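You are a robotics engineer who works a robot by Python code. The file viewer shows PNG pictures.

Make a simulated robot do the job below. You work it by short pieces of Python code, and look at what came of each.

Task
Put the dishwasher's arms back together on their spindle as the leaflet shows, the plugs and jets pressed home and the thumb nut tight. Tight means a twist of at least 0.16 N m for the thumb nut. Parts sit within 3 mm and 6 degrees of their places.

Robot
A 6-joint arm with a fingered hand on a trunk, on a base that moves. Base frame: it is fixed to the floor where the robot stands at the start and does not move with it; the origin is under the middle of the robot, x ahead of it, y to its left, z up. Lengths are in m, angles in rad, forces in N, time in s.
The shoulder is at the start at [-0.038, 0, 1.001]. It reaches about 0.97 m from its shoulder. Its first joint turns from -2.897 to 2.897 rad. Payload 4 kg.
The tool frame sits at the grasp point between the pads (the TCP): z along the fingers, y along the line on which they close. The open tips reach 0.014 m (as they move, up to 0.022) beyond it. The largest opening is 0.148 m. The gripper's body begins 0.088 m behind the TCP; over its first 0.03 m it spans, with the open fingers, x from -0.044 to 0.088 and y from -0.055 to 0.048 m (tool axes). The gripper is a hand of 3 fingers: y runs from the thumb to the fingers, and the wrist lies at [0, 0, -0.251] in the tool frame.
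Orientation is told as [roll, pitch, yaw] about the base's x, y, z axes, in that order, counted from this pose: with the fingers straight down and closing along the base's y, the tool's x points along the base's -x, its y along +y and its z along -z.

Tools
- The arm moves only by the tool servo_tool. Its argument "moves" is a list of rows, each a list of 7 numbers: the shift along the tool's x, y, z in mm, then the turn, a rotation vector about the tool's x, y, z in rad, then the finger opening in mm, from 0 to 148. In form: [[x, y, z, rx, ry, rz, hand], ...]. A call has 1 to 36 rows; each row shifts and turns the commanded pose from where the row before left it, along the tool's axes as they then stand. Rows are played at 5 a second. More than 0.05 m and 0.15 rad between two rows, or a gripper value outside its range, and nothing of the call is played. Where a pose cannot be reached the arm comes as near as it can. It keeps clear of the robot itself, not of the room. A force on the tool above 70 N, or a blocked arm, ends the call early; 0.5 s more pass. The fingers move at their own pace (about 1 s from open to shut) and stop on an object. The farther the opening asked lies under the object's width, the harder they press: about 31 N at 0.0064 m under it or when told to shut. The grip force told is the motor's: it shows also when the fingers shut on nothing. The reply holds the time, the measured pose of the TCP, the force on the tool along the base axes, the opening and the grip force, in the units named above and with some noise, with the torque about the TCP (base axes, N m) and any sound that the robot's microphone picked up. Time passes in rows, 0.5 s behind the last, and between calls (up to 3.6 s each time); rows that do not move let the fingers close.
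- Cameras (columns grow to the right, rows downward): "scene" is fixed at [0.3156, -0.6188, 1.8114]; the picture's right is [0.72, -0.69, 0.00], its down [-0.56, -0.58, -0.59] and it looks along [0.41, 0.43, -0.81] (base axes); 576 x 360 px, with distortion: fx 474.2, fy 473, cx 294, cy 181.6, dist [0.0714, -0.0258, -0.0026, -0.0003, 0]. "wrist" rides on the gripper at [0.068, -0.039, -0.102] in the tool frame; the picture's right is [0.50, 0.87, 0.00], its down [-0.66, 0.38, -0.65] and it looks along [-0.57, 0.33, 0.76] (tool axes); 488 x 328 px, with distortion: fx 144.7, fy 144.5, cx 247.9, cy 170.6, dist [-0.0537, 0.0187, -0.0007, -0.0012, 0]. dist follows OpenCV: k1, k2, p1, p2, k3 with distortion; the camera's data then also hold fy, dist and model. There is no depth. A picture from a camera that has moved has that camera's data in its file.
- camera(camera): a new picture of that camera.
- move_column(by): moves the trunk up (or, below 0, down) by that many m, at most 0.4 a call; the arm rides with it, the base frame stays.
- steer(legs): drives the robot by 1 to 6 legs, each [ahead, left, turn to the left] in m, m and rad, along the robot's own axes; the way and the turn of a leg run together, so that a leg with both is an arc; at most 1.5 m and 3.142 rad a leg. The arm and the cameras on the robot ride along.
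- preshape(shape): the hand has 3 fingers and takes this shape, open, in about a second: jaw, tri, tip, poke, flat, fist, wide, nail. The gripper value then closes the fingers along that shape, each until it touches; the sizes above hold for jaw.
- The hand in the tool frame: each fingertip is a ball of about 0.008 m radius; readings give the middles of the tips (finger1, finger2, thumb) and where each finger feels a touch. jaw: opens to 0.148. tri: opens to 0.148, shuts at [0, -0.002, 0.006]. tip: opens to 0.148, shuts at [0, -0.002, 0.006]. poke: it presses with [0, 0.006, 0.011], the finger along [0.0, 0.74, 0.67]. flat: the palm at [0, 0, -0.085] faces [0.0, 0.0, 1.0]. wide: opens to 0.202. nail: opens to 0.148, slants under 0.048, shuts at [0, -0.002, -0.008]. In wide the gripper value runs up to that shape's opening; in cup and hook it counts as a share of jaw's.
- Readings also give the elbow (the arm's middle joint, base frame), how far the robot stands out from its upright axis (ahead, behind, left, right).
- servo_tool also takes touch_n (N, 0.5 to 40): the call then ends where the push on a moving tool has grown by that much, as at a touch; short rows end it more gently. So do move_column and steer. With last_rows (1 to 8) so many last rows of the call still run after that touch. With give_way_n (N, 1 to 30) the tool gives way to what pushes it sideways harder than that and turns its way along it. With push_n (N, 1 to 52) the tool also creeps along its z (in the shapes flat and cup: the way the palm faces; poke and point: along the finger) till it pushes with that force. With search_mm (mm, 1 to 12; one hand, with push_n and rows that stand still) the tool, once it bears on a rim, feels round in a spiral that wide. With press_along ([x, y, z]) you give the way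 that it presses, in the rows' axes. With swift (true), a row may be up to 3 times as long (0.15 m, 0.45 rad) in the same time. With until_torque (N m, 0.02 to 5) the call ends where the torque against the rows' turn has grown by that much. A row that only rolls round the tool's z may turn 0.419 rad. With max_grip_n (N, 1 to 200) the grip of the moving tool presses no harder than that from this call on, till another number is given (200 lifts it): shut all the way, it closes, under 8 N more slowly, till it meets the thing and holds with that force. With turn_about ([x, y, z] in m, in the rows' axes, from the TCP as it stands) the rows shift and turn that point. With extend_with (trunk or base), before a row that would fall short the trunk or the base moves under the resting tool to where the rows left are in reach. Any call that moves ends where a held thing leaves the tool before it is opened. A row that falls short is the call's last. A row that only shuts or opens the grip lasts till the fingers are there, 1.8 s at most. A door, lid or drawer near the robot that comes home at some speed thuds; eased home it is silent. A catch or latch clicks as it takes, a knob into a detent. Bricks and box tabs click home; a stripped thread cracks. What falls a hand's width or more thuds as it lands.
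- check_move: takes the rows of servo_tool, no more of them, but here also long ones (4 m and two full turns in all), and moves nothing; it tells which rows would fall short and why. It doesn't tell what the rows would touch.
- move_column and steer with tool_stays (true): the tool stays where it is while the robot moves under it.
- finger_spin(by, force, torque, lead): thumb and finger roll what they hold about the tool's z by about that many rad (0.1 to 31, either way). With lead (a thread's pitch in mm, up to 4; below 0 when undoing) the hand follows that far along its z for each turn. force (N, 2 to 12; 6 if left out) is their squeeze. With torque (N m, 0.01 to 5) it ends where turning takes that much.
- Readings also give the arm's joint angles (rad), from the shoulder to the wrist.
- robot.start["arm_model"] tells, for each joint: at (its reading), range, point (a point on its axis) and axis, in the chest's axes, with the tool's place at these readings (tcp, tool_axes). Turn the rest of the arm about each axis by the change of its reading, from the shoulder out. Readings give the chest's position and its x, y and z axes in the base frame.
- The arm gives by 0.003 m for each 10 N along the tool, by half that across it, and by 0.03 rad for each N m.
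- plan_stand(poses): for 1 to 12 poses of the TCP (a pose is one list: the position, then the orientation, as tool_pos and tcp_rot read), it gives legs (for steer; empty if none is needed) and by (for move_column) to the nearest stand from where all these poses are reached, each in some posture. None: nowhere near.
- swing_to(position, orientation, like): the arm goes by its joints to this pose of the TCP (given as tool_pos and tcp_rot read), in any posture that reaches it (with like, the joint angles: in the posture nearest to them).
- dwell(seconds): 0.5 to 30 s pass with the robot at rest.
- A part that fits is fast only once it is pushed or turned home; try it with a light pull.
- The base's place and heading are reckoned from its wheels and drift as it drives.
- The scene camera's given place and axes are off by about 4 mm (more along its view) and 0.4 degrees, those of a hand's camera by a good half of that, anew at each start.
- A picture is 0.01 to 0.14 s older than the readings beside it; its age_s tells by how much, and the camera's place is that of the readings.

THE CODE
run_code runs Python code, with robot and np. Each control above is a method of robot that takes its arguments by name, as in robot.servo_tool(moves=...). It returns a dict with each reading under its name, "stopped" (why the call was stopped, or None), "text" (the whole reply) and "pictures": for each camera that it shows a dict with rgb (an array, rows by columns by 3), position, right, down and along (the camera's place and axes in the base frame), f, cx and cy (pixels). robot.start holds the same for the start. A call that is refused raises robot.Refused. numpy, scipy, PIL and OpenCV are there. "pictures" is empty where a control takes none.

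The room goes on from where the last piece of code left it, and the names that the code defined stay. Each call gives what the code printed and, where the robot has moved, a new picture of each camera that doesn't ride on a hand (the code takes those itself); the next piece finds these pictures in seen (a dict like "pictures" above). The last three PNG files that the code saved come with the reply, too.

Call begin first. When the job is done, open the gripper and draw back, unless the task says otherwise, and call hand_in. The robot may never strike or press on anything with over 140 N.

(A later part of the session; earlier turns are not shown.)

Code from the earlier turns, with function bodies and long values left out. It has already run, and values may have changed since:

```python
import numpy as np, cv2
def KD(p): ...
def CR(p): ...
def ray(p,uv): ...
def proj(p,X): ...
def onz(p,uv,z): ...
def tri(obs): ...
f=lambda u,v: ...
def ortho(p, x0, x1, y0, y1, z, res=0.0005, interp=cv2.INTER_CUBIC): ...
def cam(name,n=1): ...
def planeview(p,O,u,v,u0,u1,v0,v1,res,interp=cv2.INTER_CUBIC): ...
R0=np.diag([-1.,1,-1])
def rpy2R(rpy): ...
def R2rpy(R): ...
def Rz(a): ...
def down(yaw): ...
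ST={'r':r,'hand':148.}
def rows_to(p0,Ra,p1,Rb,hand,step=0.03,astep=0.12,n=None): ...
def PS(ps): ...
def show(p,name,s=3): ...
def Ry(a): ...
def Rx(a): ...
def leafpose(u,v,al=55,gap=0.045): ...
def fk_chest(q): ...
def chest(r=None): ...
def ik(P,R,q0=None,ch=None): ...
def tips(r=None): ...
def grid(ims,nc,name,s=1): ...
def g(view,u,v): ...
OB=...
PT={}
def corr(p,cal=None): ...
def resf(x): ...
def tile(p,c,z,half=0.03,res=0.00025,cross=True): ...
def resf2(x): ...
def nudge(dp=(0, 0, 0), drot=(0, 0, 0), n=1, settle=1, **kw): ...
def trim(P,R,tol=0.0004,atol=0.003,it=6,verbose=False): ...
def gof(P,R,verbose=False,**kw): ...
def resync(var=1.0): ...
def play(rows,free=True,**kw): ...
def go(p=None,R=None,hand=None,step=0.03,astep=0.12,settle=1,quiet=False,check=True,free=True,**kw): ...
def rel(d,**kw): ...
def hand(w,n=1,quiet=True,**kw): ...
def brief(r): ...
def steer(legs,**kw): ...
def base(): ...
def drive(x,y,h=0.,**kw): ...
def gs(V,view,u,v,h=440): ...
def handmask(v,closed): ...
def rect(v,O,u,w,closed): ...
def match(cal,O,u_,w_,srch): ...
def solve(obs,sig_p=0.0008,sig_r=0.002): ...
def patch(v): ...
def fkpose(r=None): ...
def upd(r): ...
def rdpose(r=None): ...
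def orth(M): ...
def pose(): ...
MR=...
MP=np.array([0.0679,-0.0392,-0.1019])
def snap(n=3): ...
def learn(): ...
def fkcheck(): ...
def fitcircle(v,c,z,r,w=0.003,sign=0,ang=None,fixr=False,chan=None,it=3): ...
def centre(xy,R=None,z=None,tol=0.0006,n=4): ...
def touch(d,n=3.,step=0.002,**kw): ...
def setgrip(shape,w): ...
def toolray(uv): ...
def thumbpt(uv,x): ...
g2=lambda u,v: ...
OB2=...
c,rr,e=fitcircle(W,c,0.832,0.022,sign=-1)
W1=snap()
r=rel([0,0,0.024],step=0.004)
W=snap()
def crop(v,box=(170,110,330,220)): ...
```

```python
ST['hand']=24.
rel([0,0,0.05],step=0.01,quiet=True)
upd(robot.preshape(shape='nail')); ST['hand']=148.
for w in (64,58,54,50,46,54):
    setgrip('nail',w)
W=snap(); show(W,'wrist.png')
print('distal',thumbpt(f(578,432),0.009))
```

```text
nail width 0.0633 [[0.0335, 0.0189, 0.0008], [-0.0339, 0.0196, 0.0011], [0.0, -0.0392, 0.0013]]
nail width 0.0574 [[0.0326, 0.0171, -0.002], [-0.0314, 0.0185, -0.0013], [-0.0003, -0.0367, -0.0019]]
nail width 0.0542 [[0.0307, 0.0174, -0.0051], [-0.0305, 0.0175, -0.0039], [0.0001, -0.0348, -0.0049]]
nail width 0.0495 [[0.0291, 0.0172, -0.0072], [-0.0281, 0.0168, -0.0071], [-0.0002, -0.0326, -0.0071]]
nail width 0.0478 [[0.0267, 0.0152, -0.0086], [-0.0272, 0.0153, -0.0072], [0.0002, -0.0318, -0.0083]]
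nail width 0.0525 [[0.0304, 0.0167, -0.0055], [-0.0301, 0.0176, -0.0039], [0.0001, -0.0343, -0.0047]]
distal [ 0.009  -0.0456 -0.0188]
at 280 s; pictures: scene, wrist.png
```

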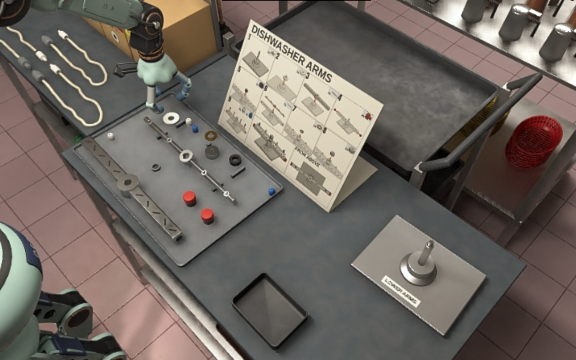

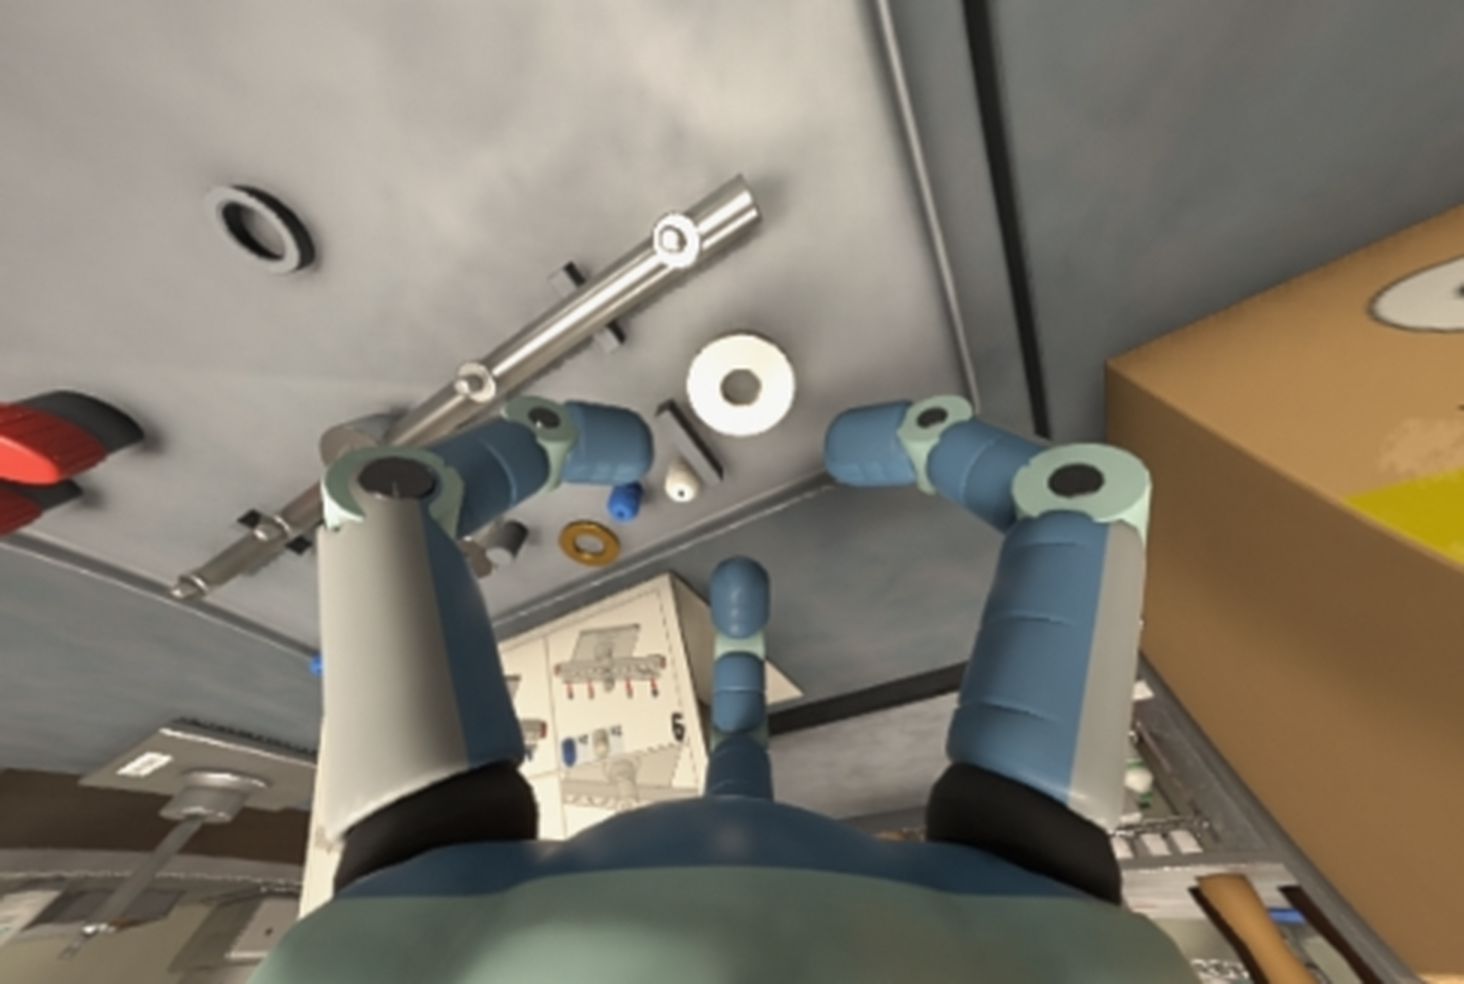

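```python
go([0.72,0.29,0.86],down(np.radians(-42)),quiet=True,settle=2,step=0.008)
W=snap(); c,rr,e=fitcircle(W,[0.72,0.29],0.8317,0.022,w=0.005,sign=-1,it=5); print(c,rr,e)
go([c[0],c[1],0.840],quiet=True,settle=2,step=0.004)
W=snap(); c,rr,e=fitcircle(W,c,0.8317,0.022,sign=-1); print(c,rr,e,pose()[0])
P=pose()[0]
r=touch([c[0]-P[0],c[1]-P[1],-0.02],2.5,0.001)
W=snap(); show(W,'wrist.png'); print(fitcircle(W,c,0.8317,0.022,sign=-1))
```

```text
[0.7214 0.2893 0.8317] 0.022262865829059914 8.40791684237601e-05
[0.7212 0.2889 0.8317] 0.022189241259109566 7.466408148373328e-05 [0.7229 0.2882 0.8399]
clock=287.0 tool_pos=[0.7213, 0.2912, 0.8284] tcp_rot=[0.0, 0.001, -0.737] wrist_force=[0.2, 0.4, 0.0] wrist_torque=[0.02, -0.04, -0.01] width=0.0538 gripper_force=0.1 | stopped: stopped in row 15: the force on the tool changed by as much as was asked; the commanded pose now lies on the row's line, as far along as the tool got
   > touch: [-, [-0.0276, 0.0159, 0.0045], -]
   > stopped in row 15: the force on the tool changed by as much as was asked; the commanded pose now lies on the row's line, as far along as the tool got
   fk [0.7206 0.2911 0.8275]
(array([0.7212, 0.2891, 0.8317]), np.float64(0.022179757418056844), 8.888133620273825e-05)
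at 287 s; pictures: scene, wrist.png
```

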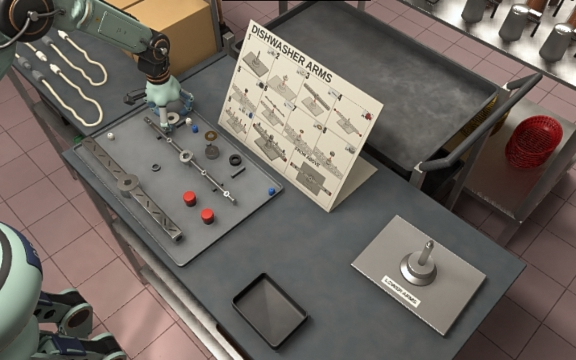

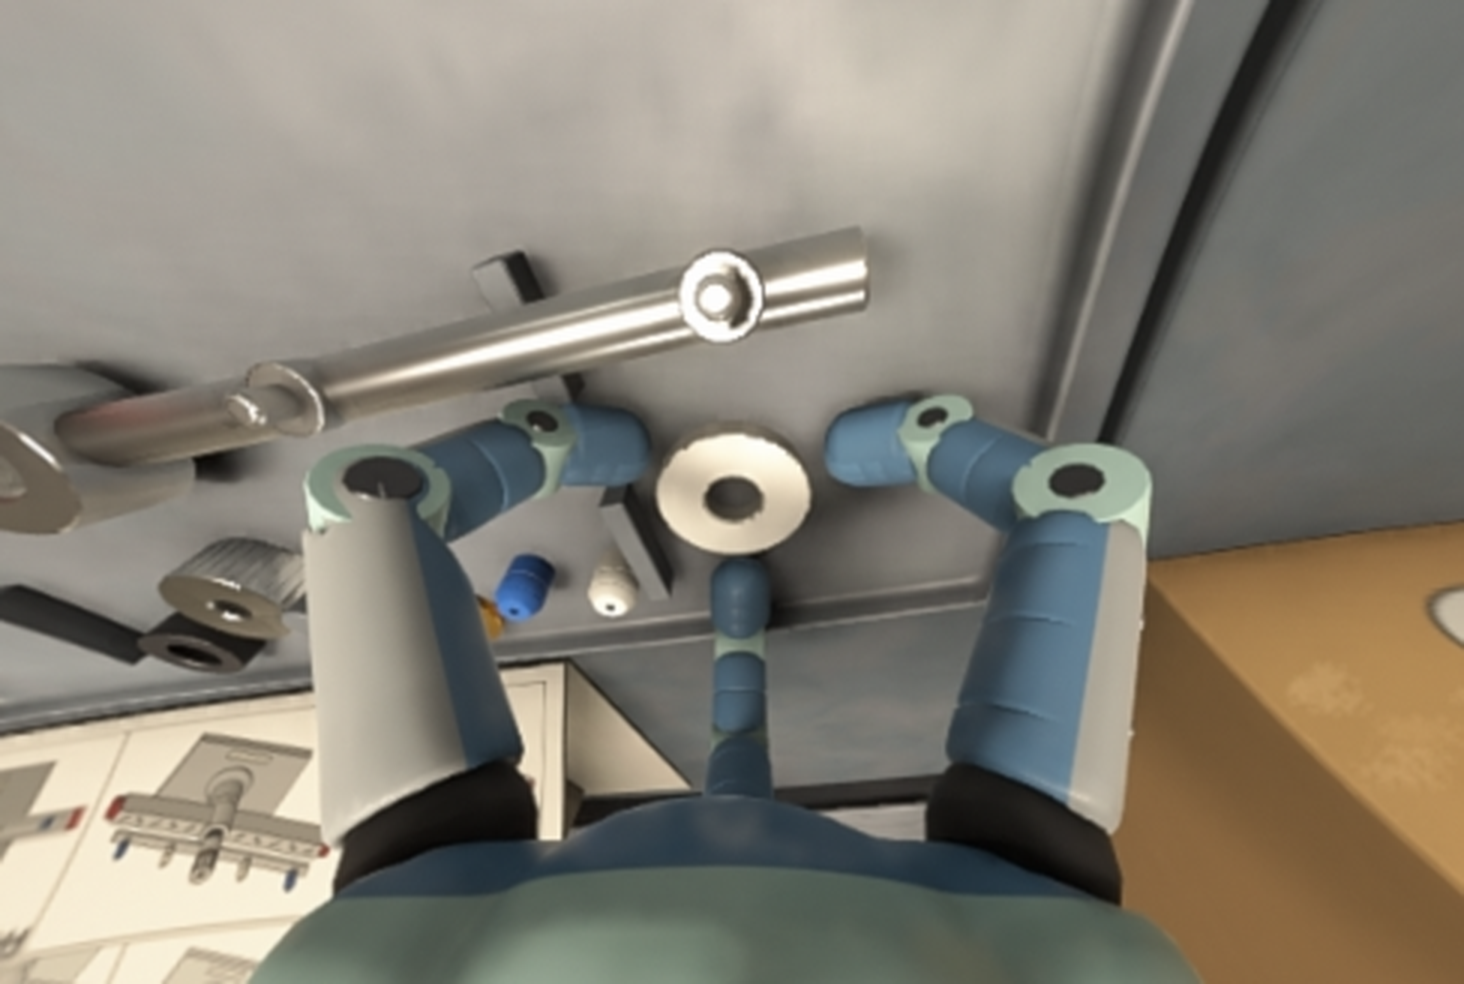

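```python
r=hand(48,2,quiet=False,max_grip_n=4); print(tips())
r=hand(48,8,quiet=False,push_n=3); print(tips(),pose()[0])
W1=snap()
r=hand(0,6,quiet=False,push_n=3,max_grip_n=5); print(tips(),pose()[0])
W=snap()
grid([crop(W1),crop(W)],2,'a.png',6)
```

```text
clock=288.0 tool_pos=[0.7213, 0.2911, 0.8282] tcp_rot=[0.0, 0.001, -0.737] wrist_force=[-0.1, 0.4, 0.3] mean force=[-0.05, 0.02, 0.18] wrist_torque=[-0.02, -0.01, 0.0] width=0.0481 gripper_force=0.0 | stopped: None
[[ 0.0268  0.0157 -0.0071]
 [-0.0284  0.0158 -0.0081]
 [ 0.     -0.032  -0.0074]]
clock=289.9 tool_pos=[0.72, 0.2922, 0.827] tcp_rot=[-0.008, -0.001, -0.733] wrist_force=[1.1, 0.0, 2.5] mean force=[1.07, 0.19, 2.33] wrist_torque=[-0.1, 0.07, 0.05] width=0.049 gripper_force=0.1 | stopped: None
   > touch: [-, -, [0.004, -0.0552, -0.0071]]
[[ 0.0275  0.0167 -0.0076]
 [-0.0284  0.0158 -0.0081]
 [ 0.0001 -0.0321 -0.0067]] [0.7209 0.2908 0.827 ]
clock=292.1 tool_pos=[0.7201, 0.2918, 0.826] tcp_rot=[-0.002, 0.0, -0.734] wrist_force=[0.5, 0.3, 4.8] mean force=[0.07, 0.15, 2.38] wrist_torque=[-0.07, 0.02, 0.0] width=0.0382 gripper_force=5.2 | stopped: None
   > touch: [[0.0181, 0.0108, -0.0061], [-0.0189, 0.0107, -0.0063], [-0.0003, -0.0206, -0.0055]]
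[[ 0.0234  0.0133 -0.0092]
 [-0.0232  0.014  -0.0081]
 [ 0.0001 -0.0264 -0.0083]] [0.7204 0.2906 0.8251]
at 292 s; pictures: scene, a.png
```

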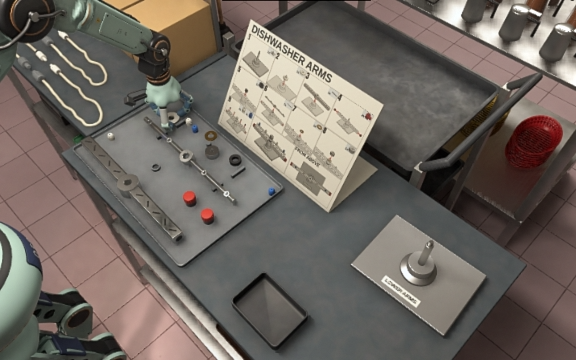

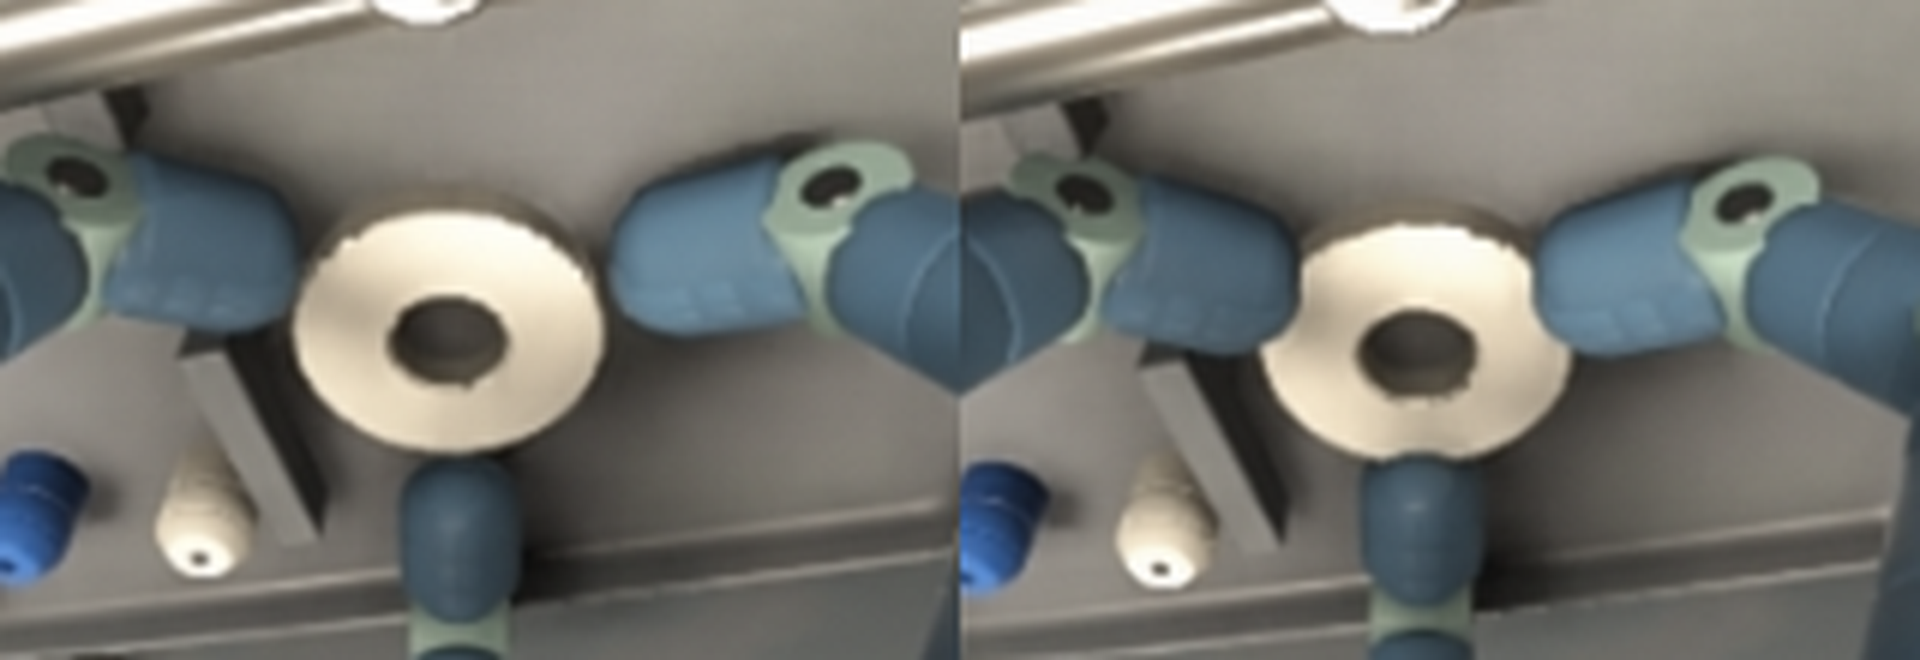

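```python
r=rel([0,0,0.008],step=0.002,free=False); print(tips())
W1=snap()
if not r['stopped']:
    r=upd(robot.dwell(seconds=2)); brief(r)
W=snap()
grid([crop(W1),crop(W)],2,'a.png',6)
```

```text
clock=293.3 tool_pos=[0.7196, 0.2901, 0.8326] tcp_rot=[-0.002, 0.0, -0.735] wrist_force=[0.2, 0.6, -0.2] wrist_torque=[-0.01, -0.01, 0.02] width=0.0379 gripper_force=5.4 | stopped: None
   > touch: [[0.0187, 0.01, -0.0023], [-0.018, 0.0115, -0.0024], [-0.0008, -0.0203, -0.0016]]
[[ 0.0227  0.0127 -0.0092]
 [-0.0236  0.013  -0.0093]
 [ 0.0001 -0.0264 -0.0083]]
clock=295.3 tool_pos=[0.7197, 0.2901, 0.8326] tcp_rot=[-0.002, 0.0, -0.734] wrist_force=[0.0, -0.6, 0.1] mean force=[-0.02, -0.17, -0.05] wrist_torque=[-0.02, -0.02, -0.02] width=0.0373 gripper_force=3.4 | stopped: None
   > touch: [[0.0191, 0.0091, -0.0014], [-0.0181, 0.0129, -0.0016], [-0.0025, -0.0203, -0.0018]]
at 295 s; pictures: scene, a.png
```

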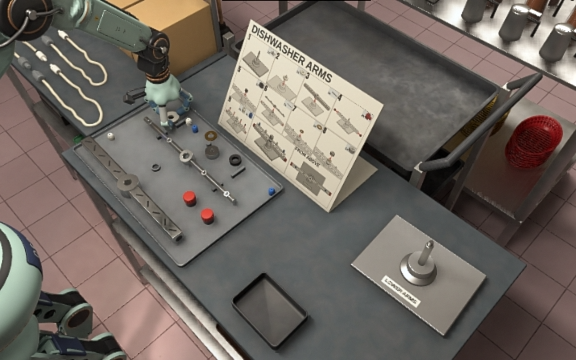

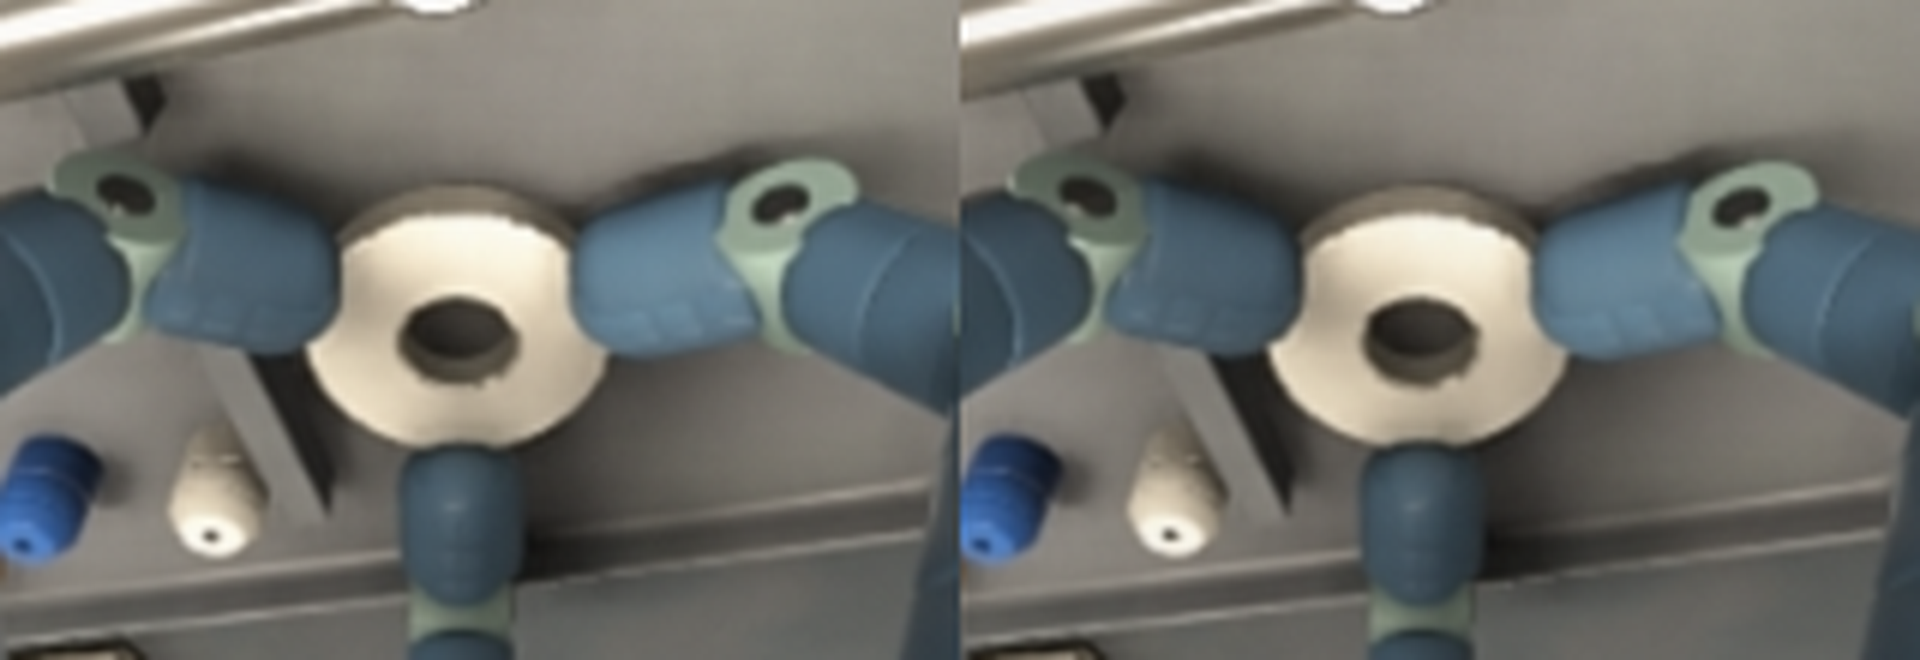

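```python
def toolview(v):
    q=dict(v); P,R=v['tool']; 
    # view in a frame at the TCP with z up (x=-tool x, y=tool y)
    F=R@R0; q['position']=F.T@(v['position']-P)
    for k in ('right','down','along'): q[k]=F.T@v[k]
    return q
def heldfit(v,r_out,r_in,zs=np.arange(-0.016,0.016,0.002),sign=-1,ang=None):
    q=toolview(v)
    for z in zs:
        c,rr,e=fitcircle(q,[0,0],z,r_in,w=0.003,sign=-sign,it=4); print(round(z,4),np.round(c[:2]*1000,2),round(rr*1000,2),round(e*1000,2))
r=rel([0,0,0.016],step=0.004,free=True)
W1=snap()
r=upd(robot.dwell(seconds=4)); brief(r)
W=snap()
grid([crop(W1),crop(W)],2,'a.png',6)
grid([tile(toolview(W),[0,0],z,0.03,0.0001) for z in (0.002,0.004,0.006)],3,'t.png')
```

```text
clock=296.8 tool_pos=[0.7206, 0.2924, 0.8489] tcp_rot=[-0.003, 0.0, -0.736] wrist_force=[0.0, -0.2, -0.6] wrist_torque=[0.0, -0.01, 0.0] width=0.0373 gripper_force=3.5 | stopped: None
   > touch: [[0.0189, 0.0088, -0.0022], [-0.0176, 0.0132, -0.001], [-0.0024, -0.0218, -0.0025]]
clock=300.8 tool_pos=[0.7207, 0.2924, 0.849] tcp_rot=[-0.003, 0.0, -0.736] wrist_force=[-0.3, -0.6, 0.9] mean force=[-0.14, 0.08, -0.25] wrist_torque=[-0.02, -0.02, 0.01] width=0.0369 gripper_force=3.5 | stopped: None
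   > touch: [[0.0168, 0.0128, -0.0011], [-0.019, 0.0112, -0.0011], [0.0023, -0.0217, -0.0013]]
at 301 s; pictures: scene, a.png, t.png
```

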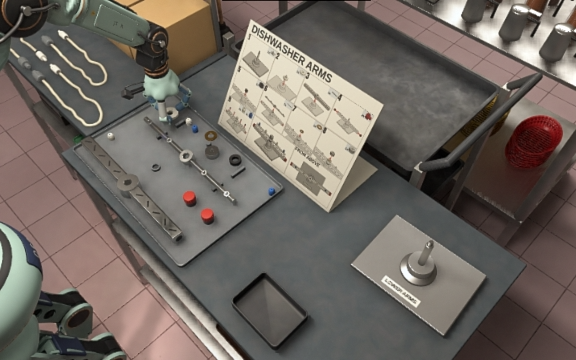

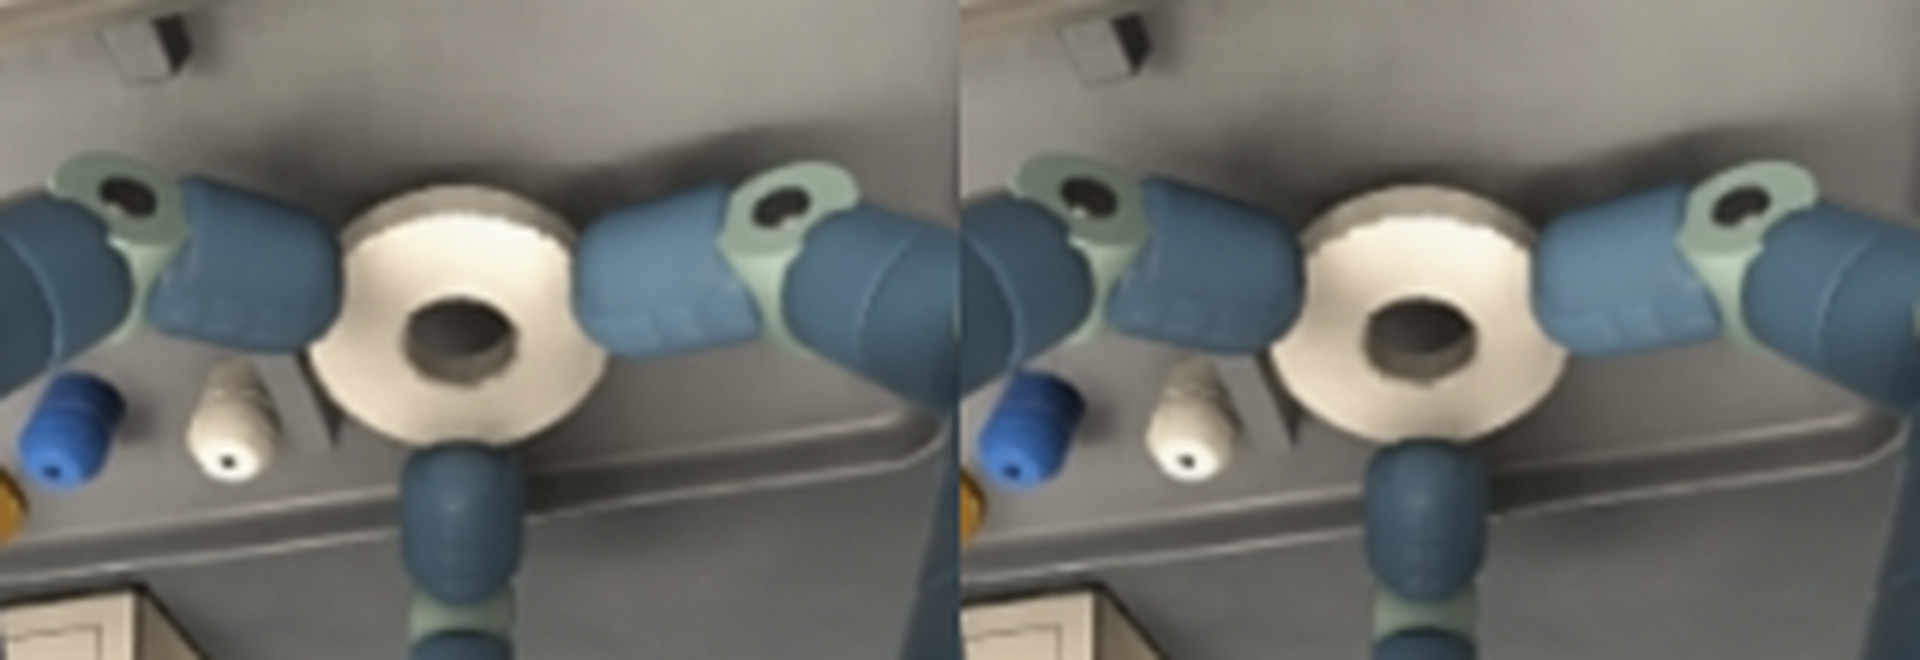

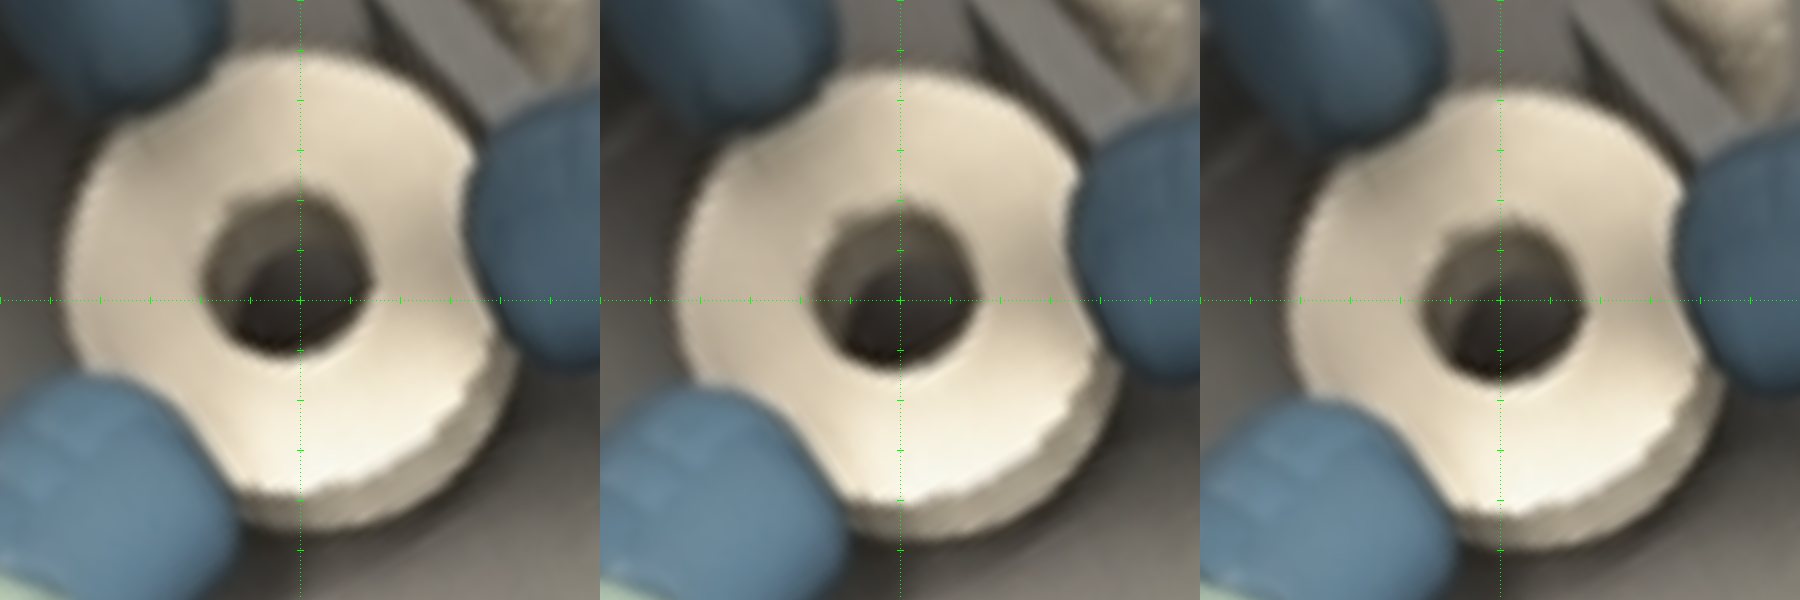

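```python
Wheld=W
def held(): 
    r=ST['r']; return r['width'],r['gripper_force'],r.get('touch')
rel([0,0,0.04],step=0.008,quiet=True)
r=go([0.63,0.16,0.89],down(np.radians(-30)),step=0.015,astep=0.06)
drive(0.15,-0.475)
print(held())
W=snap(); grid([crop(Wheld),crop(W)],2,'a.png',6)
```

```text
clock=305.2 tool_pos=[0.6306, 0.1622, 0.8896] tcp_rot=[0.002, -0.002, -0.523] wrist_force=[-0.4, -0.2, 0.0] wrist_torque=[-0.02, 0.0, -0.03] width=0.0364 gripper_force=4.6 | stopped: None
   > touch: [[0.0183, 0.0103, -0.001], [-0.0192, 0.0109, -0.0011], [-0.002, -0.021, -0.002]]
dt 6.3 base [0.1511, -0.4779, -0.012] [0.552, 0.26, 0.35, 0.26] [-0.309, 0.008]
clock=311.5 tool_pos=[0.6268, -0.4816, 0.8896] tcp_rot=[0.002, 0.0, -0.53] wrist_force=[0.9, 0.5, -0.2] wrist_torque=[0.0, 0.0, 0.0] width=0.0367 gripper_force=3.4 | stopped: None
   > touch: [[0.0184, 0.0095, -0.0012], [-0.019, 0.0126, -0.001], [-0.003, -0.0195, -0.0004]]
(0.0367, 3.4, [[0.0184, 0.0095, -0.0012], [-0.019, 0.0126, -0.001], [-0.003, -0.0195, -0.0004]])
at 312 s; pictures: scene, a.png
```

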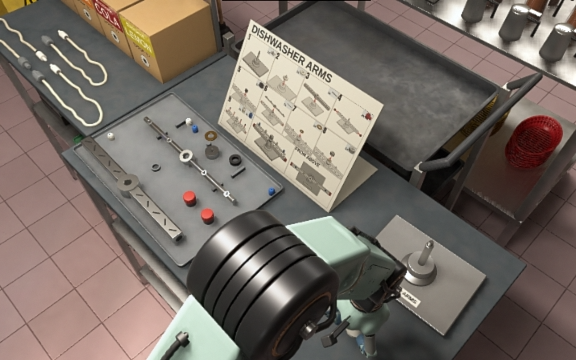

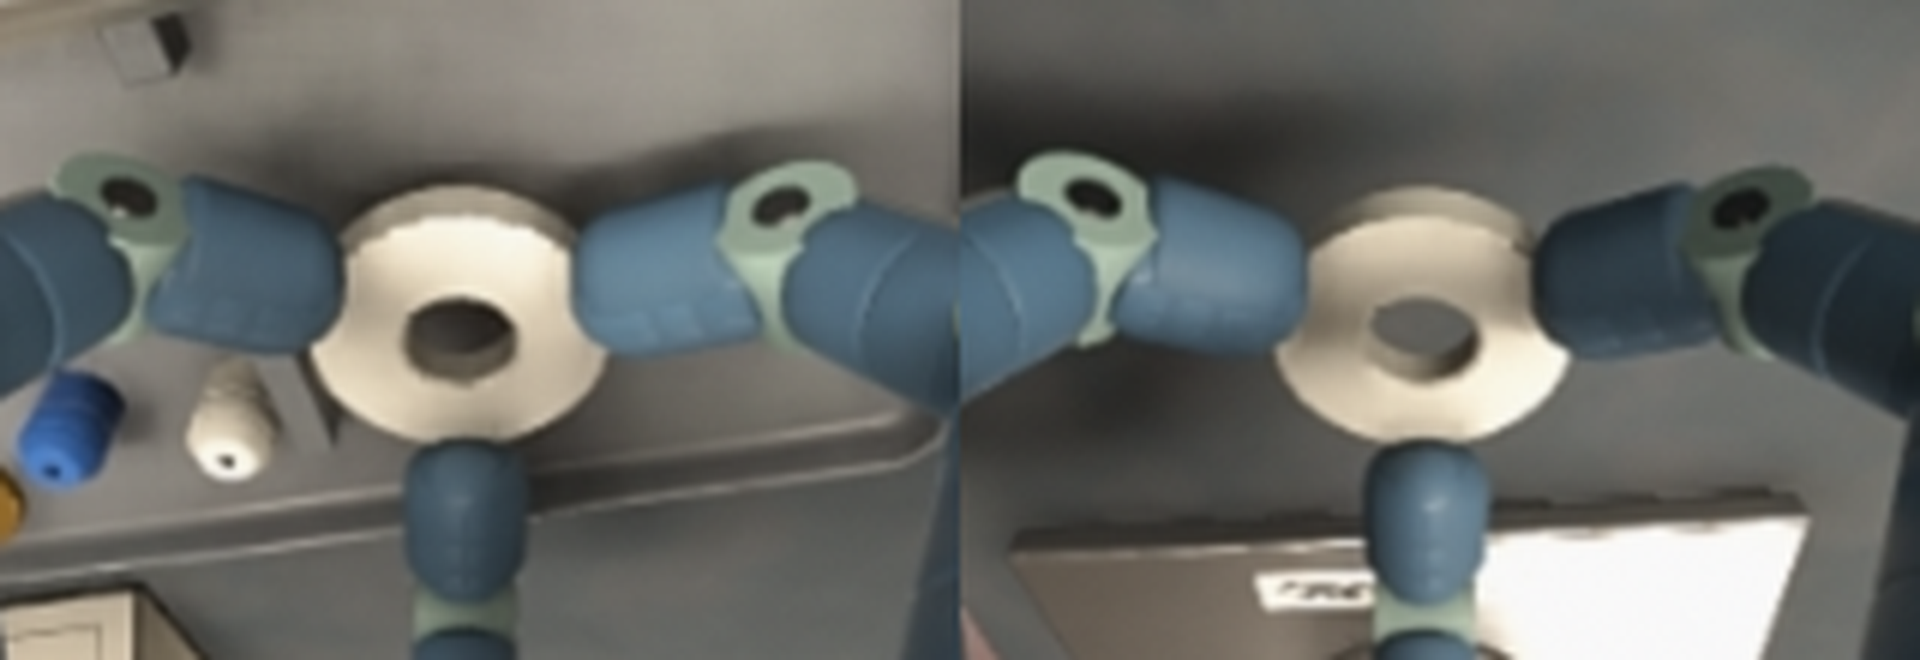

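```python
drive(0.163,-0.478,-0.01)
go([0.70,-0.484,1.0],step=0.015,quiet=True)
go([0.8355,-0.4845,1.0],down(np.radians(-30)),step=0.015,quiet=True,settle=2)
A=snap()
go(None,down(np.radians(-120)),astep=0.08,quiet=True,settle=2)
B=snap(); print(held())
def sideview(v,T,z0=0.86,z1=1.02,res=0.0002,half=0.04):
    d=np.array([T[0],T[1],0])-v['position']; d[2]=0; d/=np.linalg.norm(d); u=np.cross(d,[0,0,1])
    im=planeview(v,np.array([T[0],T[1],0]),u,np.array([0,0,1.]),-half,half-1e-9,z0,z1-1e-9,res).copy()
    im[::4,im.shape[1]//2]=(0,255,0)
    for z in np.arange(np.ceil(z0*100)/100,z1,0.01):
        j=int((z1-z)/res); cv2.line(im,(0,j),(30,j),(0,255,0),1); cv2.putText(im,'%.2f'%z,(32,j+4),0,0.45,(0,255,0))
    return im
T=np.array([0.8355,-0.4845,0.966])
grid([sideview(A,T),sideview(B,T)],2,'a.png',1.3)
```

```text
dt 1.2 base [0.1584, -0.4795, -0.005] [0.553, 0.26, 0.35, 0.26] [-0.309, 0.008]
clock=312.7 tool_pos=[0.6387, -0.4813, 0.8905] tcp_rot=[0.002, 0.0, -0.53] wrist_force=[0.6, 0.1, -0.2] wrist_torque=[-0.03, 0.02, 0.03] width=0.0367 gripper_force=3.7 | stopped: None
   > touch: [[0.0179, 0.0109, -0.0011], [-0.019, 0.0119, 0.0004], [-0.0014, -0.0205, -0.0015]]
(0.0364, 3.4, [[0.0161, 0.0146, -0.001], [-0.0193, 0.0111, -0.0014], [0.0013, -0.0209, -0.0003]])
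at 322 s; pictures: scene, a.png
```

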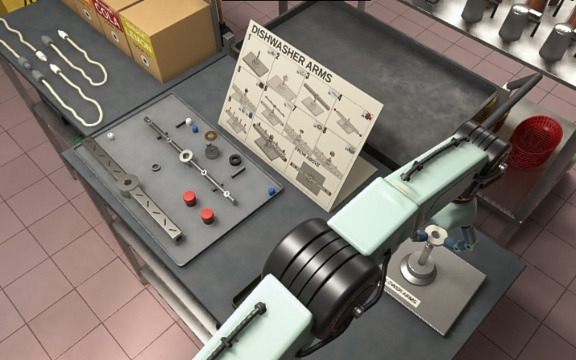

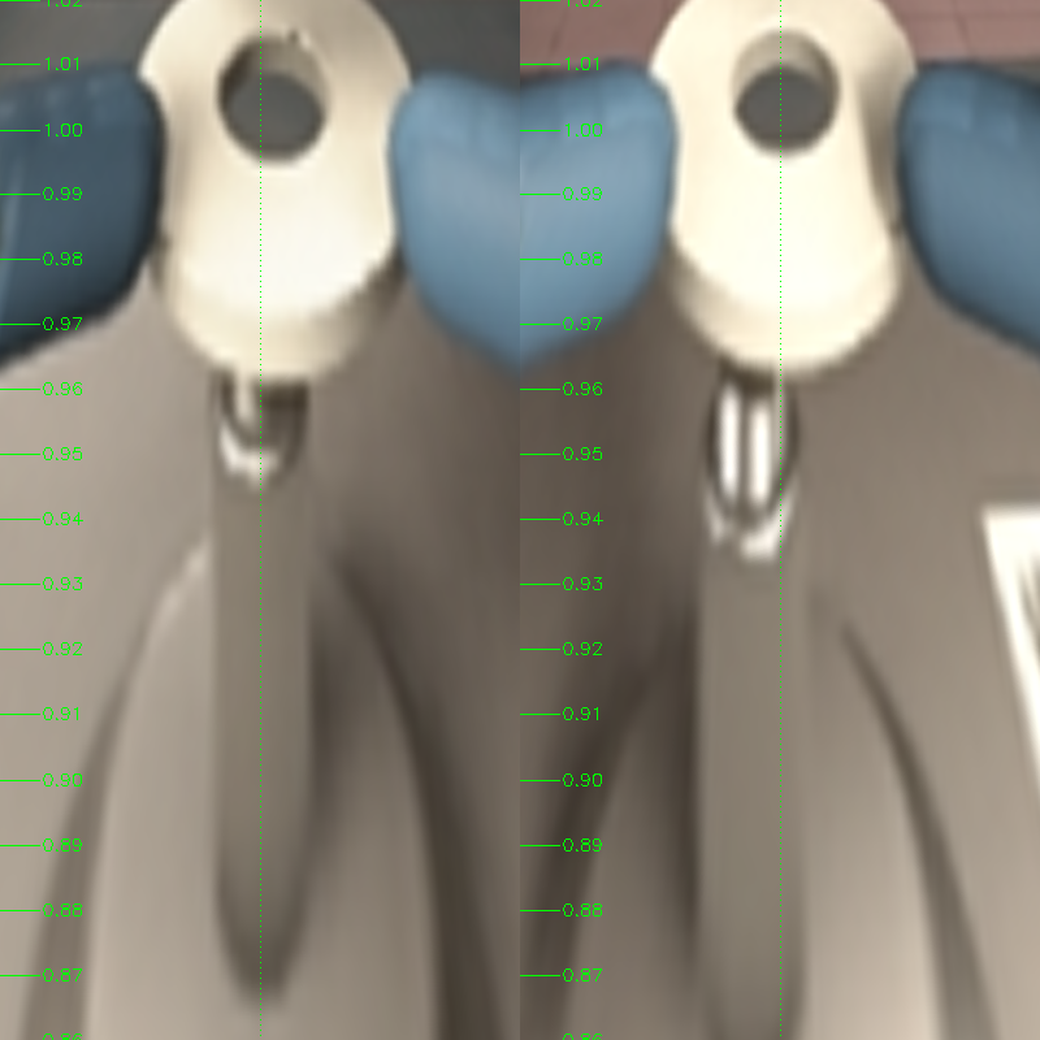

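```python
print(A['tool'][0],B['tool'][0])
T=np.array([0.8398,-0.4847,0.966])
def holeoff(v,z,r,sign=1,w=0.003):
    c,rr,e=fitcircle(toolview(v),[0,0],z,r,w=w,sign=sign,it=4); F=v['tool'][1]@R0
    print('  hole in hand',np.round(c*1000,1),'r',round(rr*1000,2),'fit',round(e*1000,2)); return F@c
o=holeoff(B,0.0052,0.0085)
go([T[0]-o[0],T[1]-o[1],0.976],step=0.005,quiet=True,settle=2)
B2=snap(); print(pose()[0],R2rpy(pose()[1]))
grid([sideview(B2,T),cv2.resize(crop(B2,(215,110,285,200)),(622,800),interpolation=cv2.INTER_CUBIC)[:, 111:511]],2,'a.png',1.3)
```

```text
[ 0.8357 -0.4864  1.0006] [ 0.8353 -0.4863  1.0002]
  hole in hand [-0.3 -0.7  5.2] r 8.1 fit 0.16
[ 0.8395 -0.484   0.9744] [-0.0014 -0.0054 -2.0894]
at 324 s; pictures: scene, a.png
```

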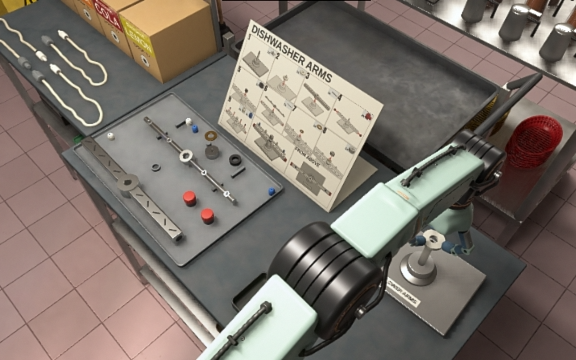

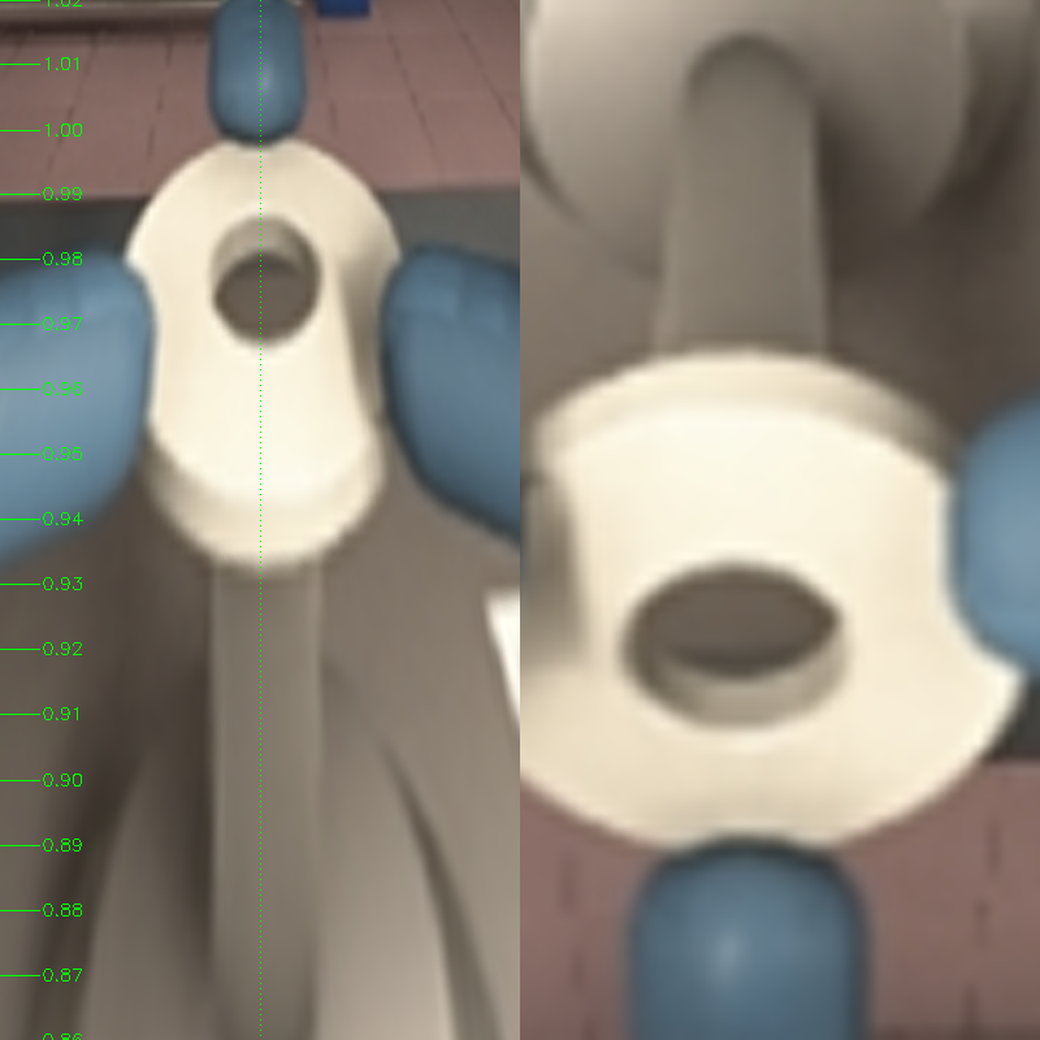

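```python
r=touch([0,0,-0.017],2.0,0.002)
B3=snap()
def zoom(v,box=(215,125,285,195),s=10): 
    c=crop(v,box); return cv2.resize(c,(c.shape[1]*s,c.shape[0]*s),interpolation=cv2.INTER_CUBIC)
grid([zoom(B3),tile(B3,T,0.966,0.0175,0.00005)],2,'a.png')
```

```text
clock=325.7 tool_pos=[0.8391, -0.4841, 0.9572] tcp_rot=[0.002, -0.004, -2.09] wrist_force=[-0.3, 0.0, -0.6] wrist_torque=[-0.01, -0.01, -0.03] width=0.0365 gripper_force=3.3 | stopped: None
   > touch: [[0.0168, 0.0111, -0.0012], [-0.0181, 0.0119, -0.0015], [-0.0018, -0.021, -0.0013]]
   fk [ 0.8405 -0.484   0.9586]
at 326 s; pictures: scene, a.png
```

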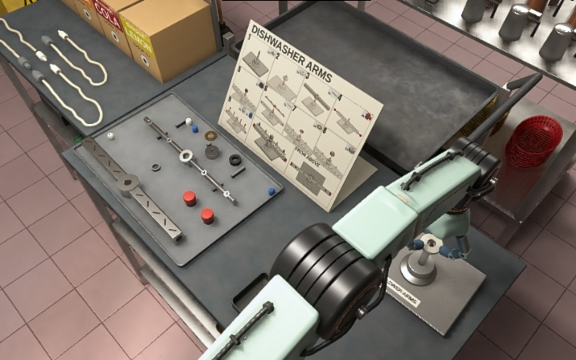

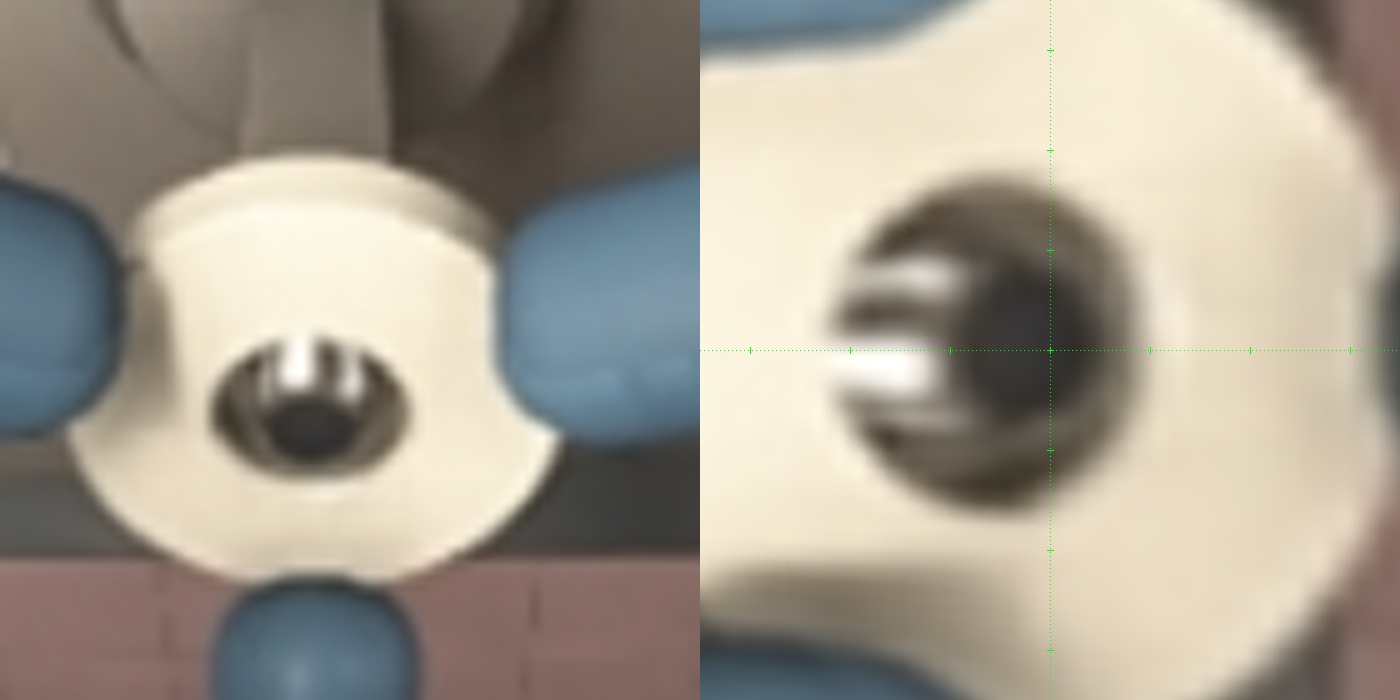

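```python
r=touch([0,0,-0.018],2.5,0.0015)
if not r['stopped']:
    r=touch([0,0,0.886-pose()[0][2]],3,0.003)
B4=snap(); show(B4,'wrist.png')
```

```text
clock=327.2 tool_pos=[0.841, -0.4821, 0.9524] tcp_rot=[0.002, -0.004, -2.09] wrist_force=[0.1, 0.1, 0.7] wrist_torque=[-0.02, 0.01, -0.03] width=0.0354 gripper_force=2.9 | stopped: stopped in row 5: the force on the tool changed by as much as was asked; the commanded pose now lies on the row's line, as far along as the tool got
   > touch: [[0.0173, 0.0112, -0.0012], [-0.0198, 0.0093, 0.0004], [0.0017, -0.0204, -0.0008]]
   > stopped in row 5: the force on the tool changed by as much as was asked; the commanded pose now lies on the row's line, as far along as the tool got
   fk [ 0.8405 -0.4833  0.9539]
at 327 s; pictures: scene, wrist.png
```

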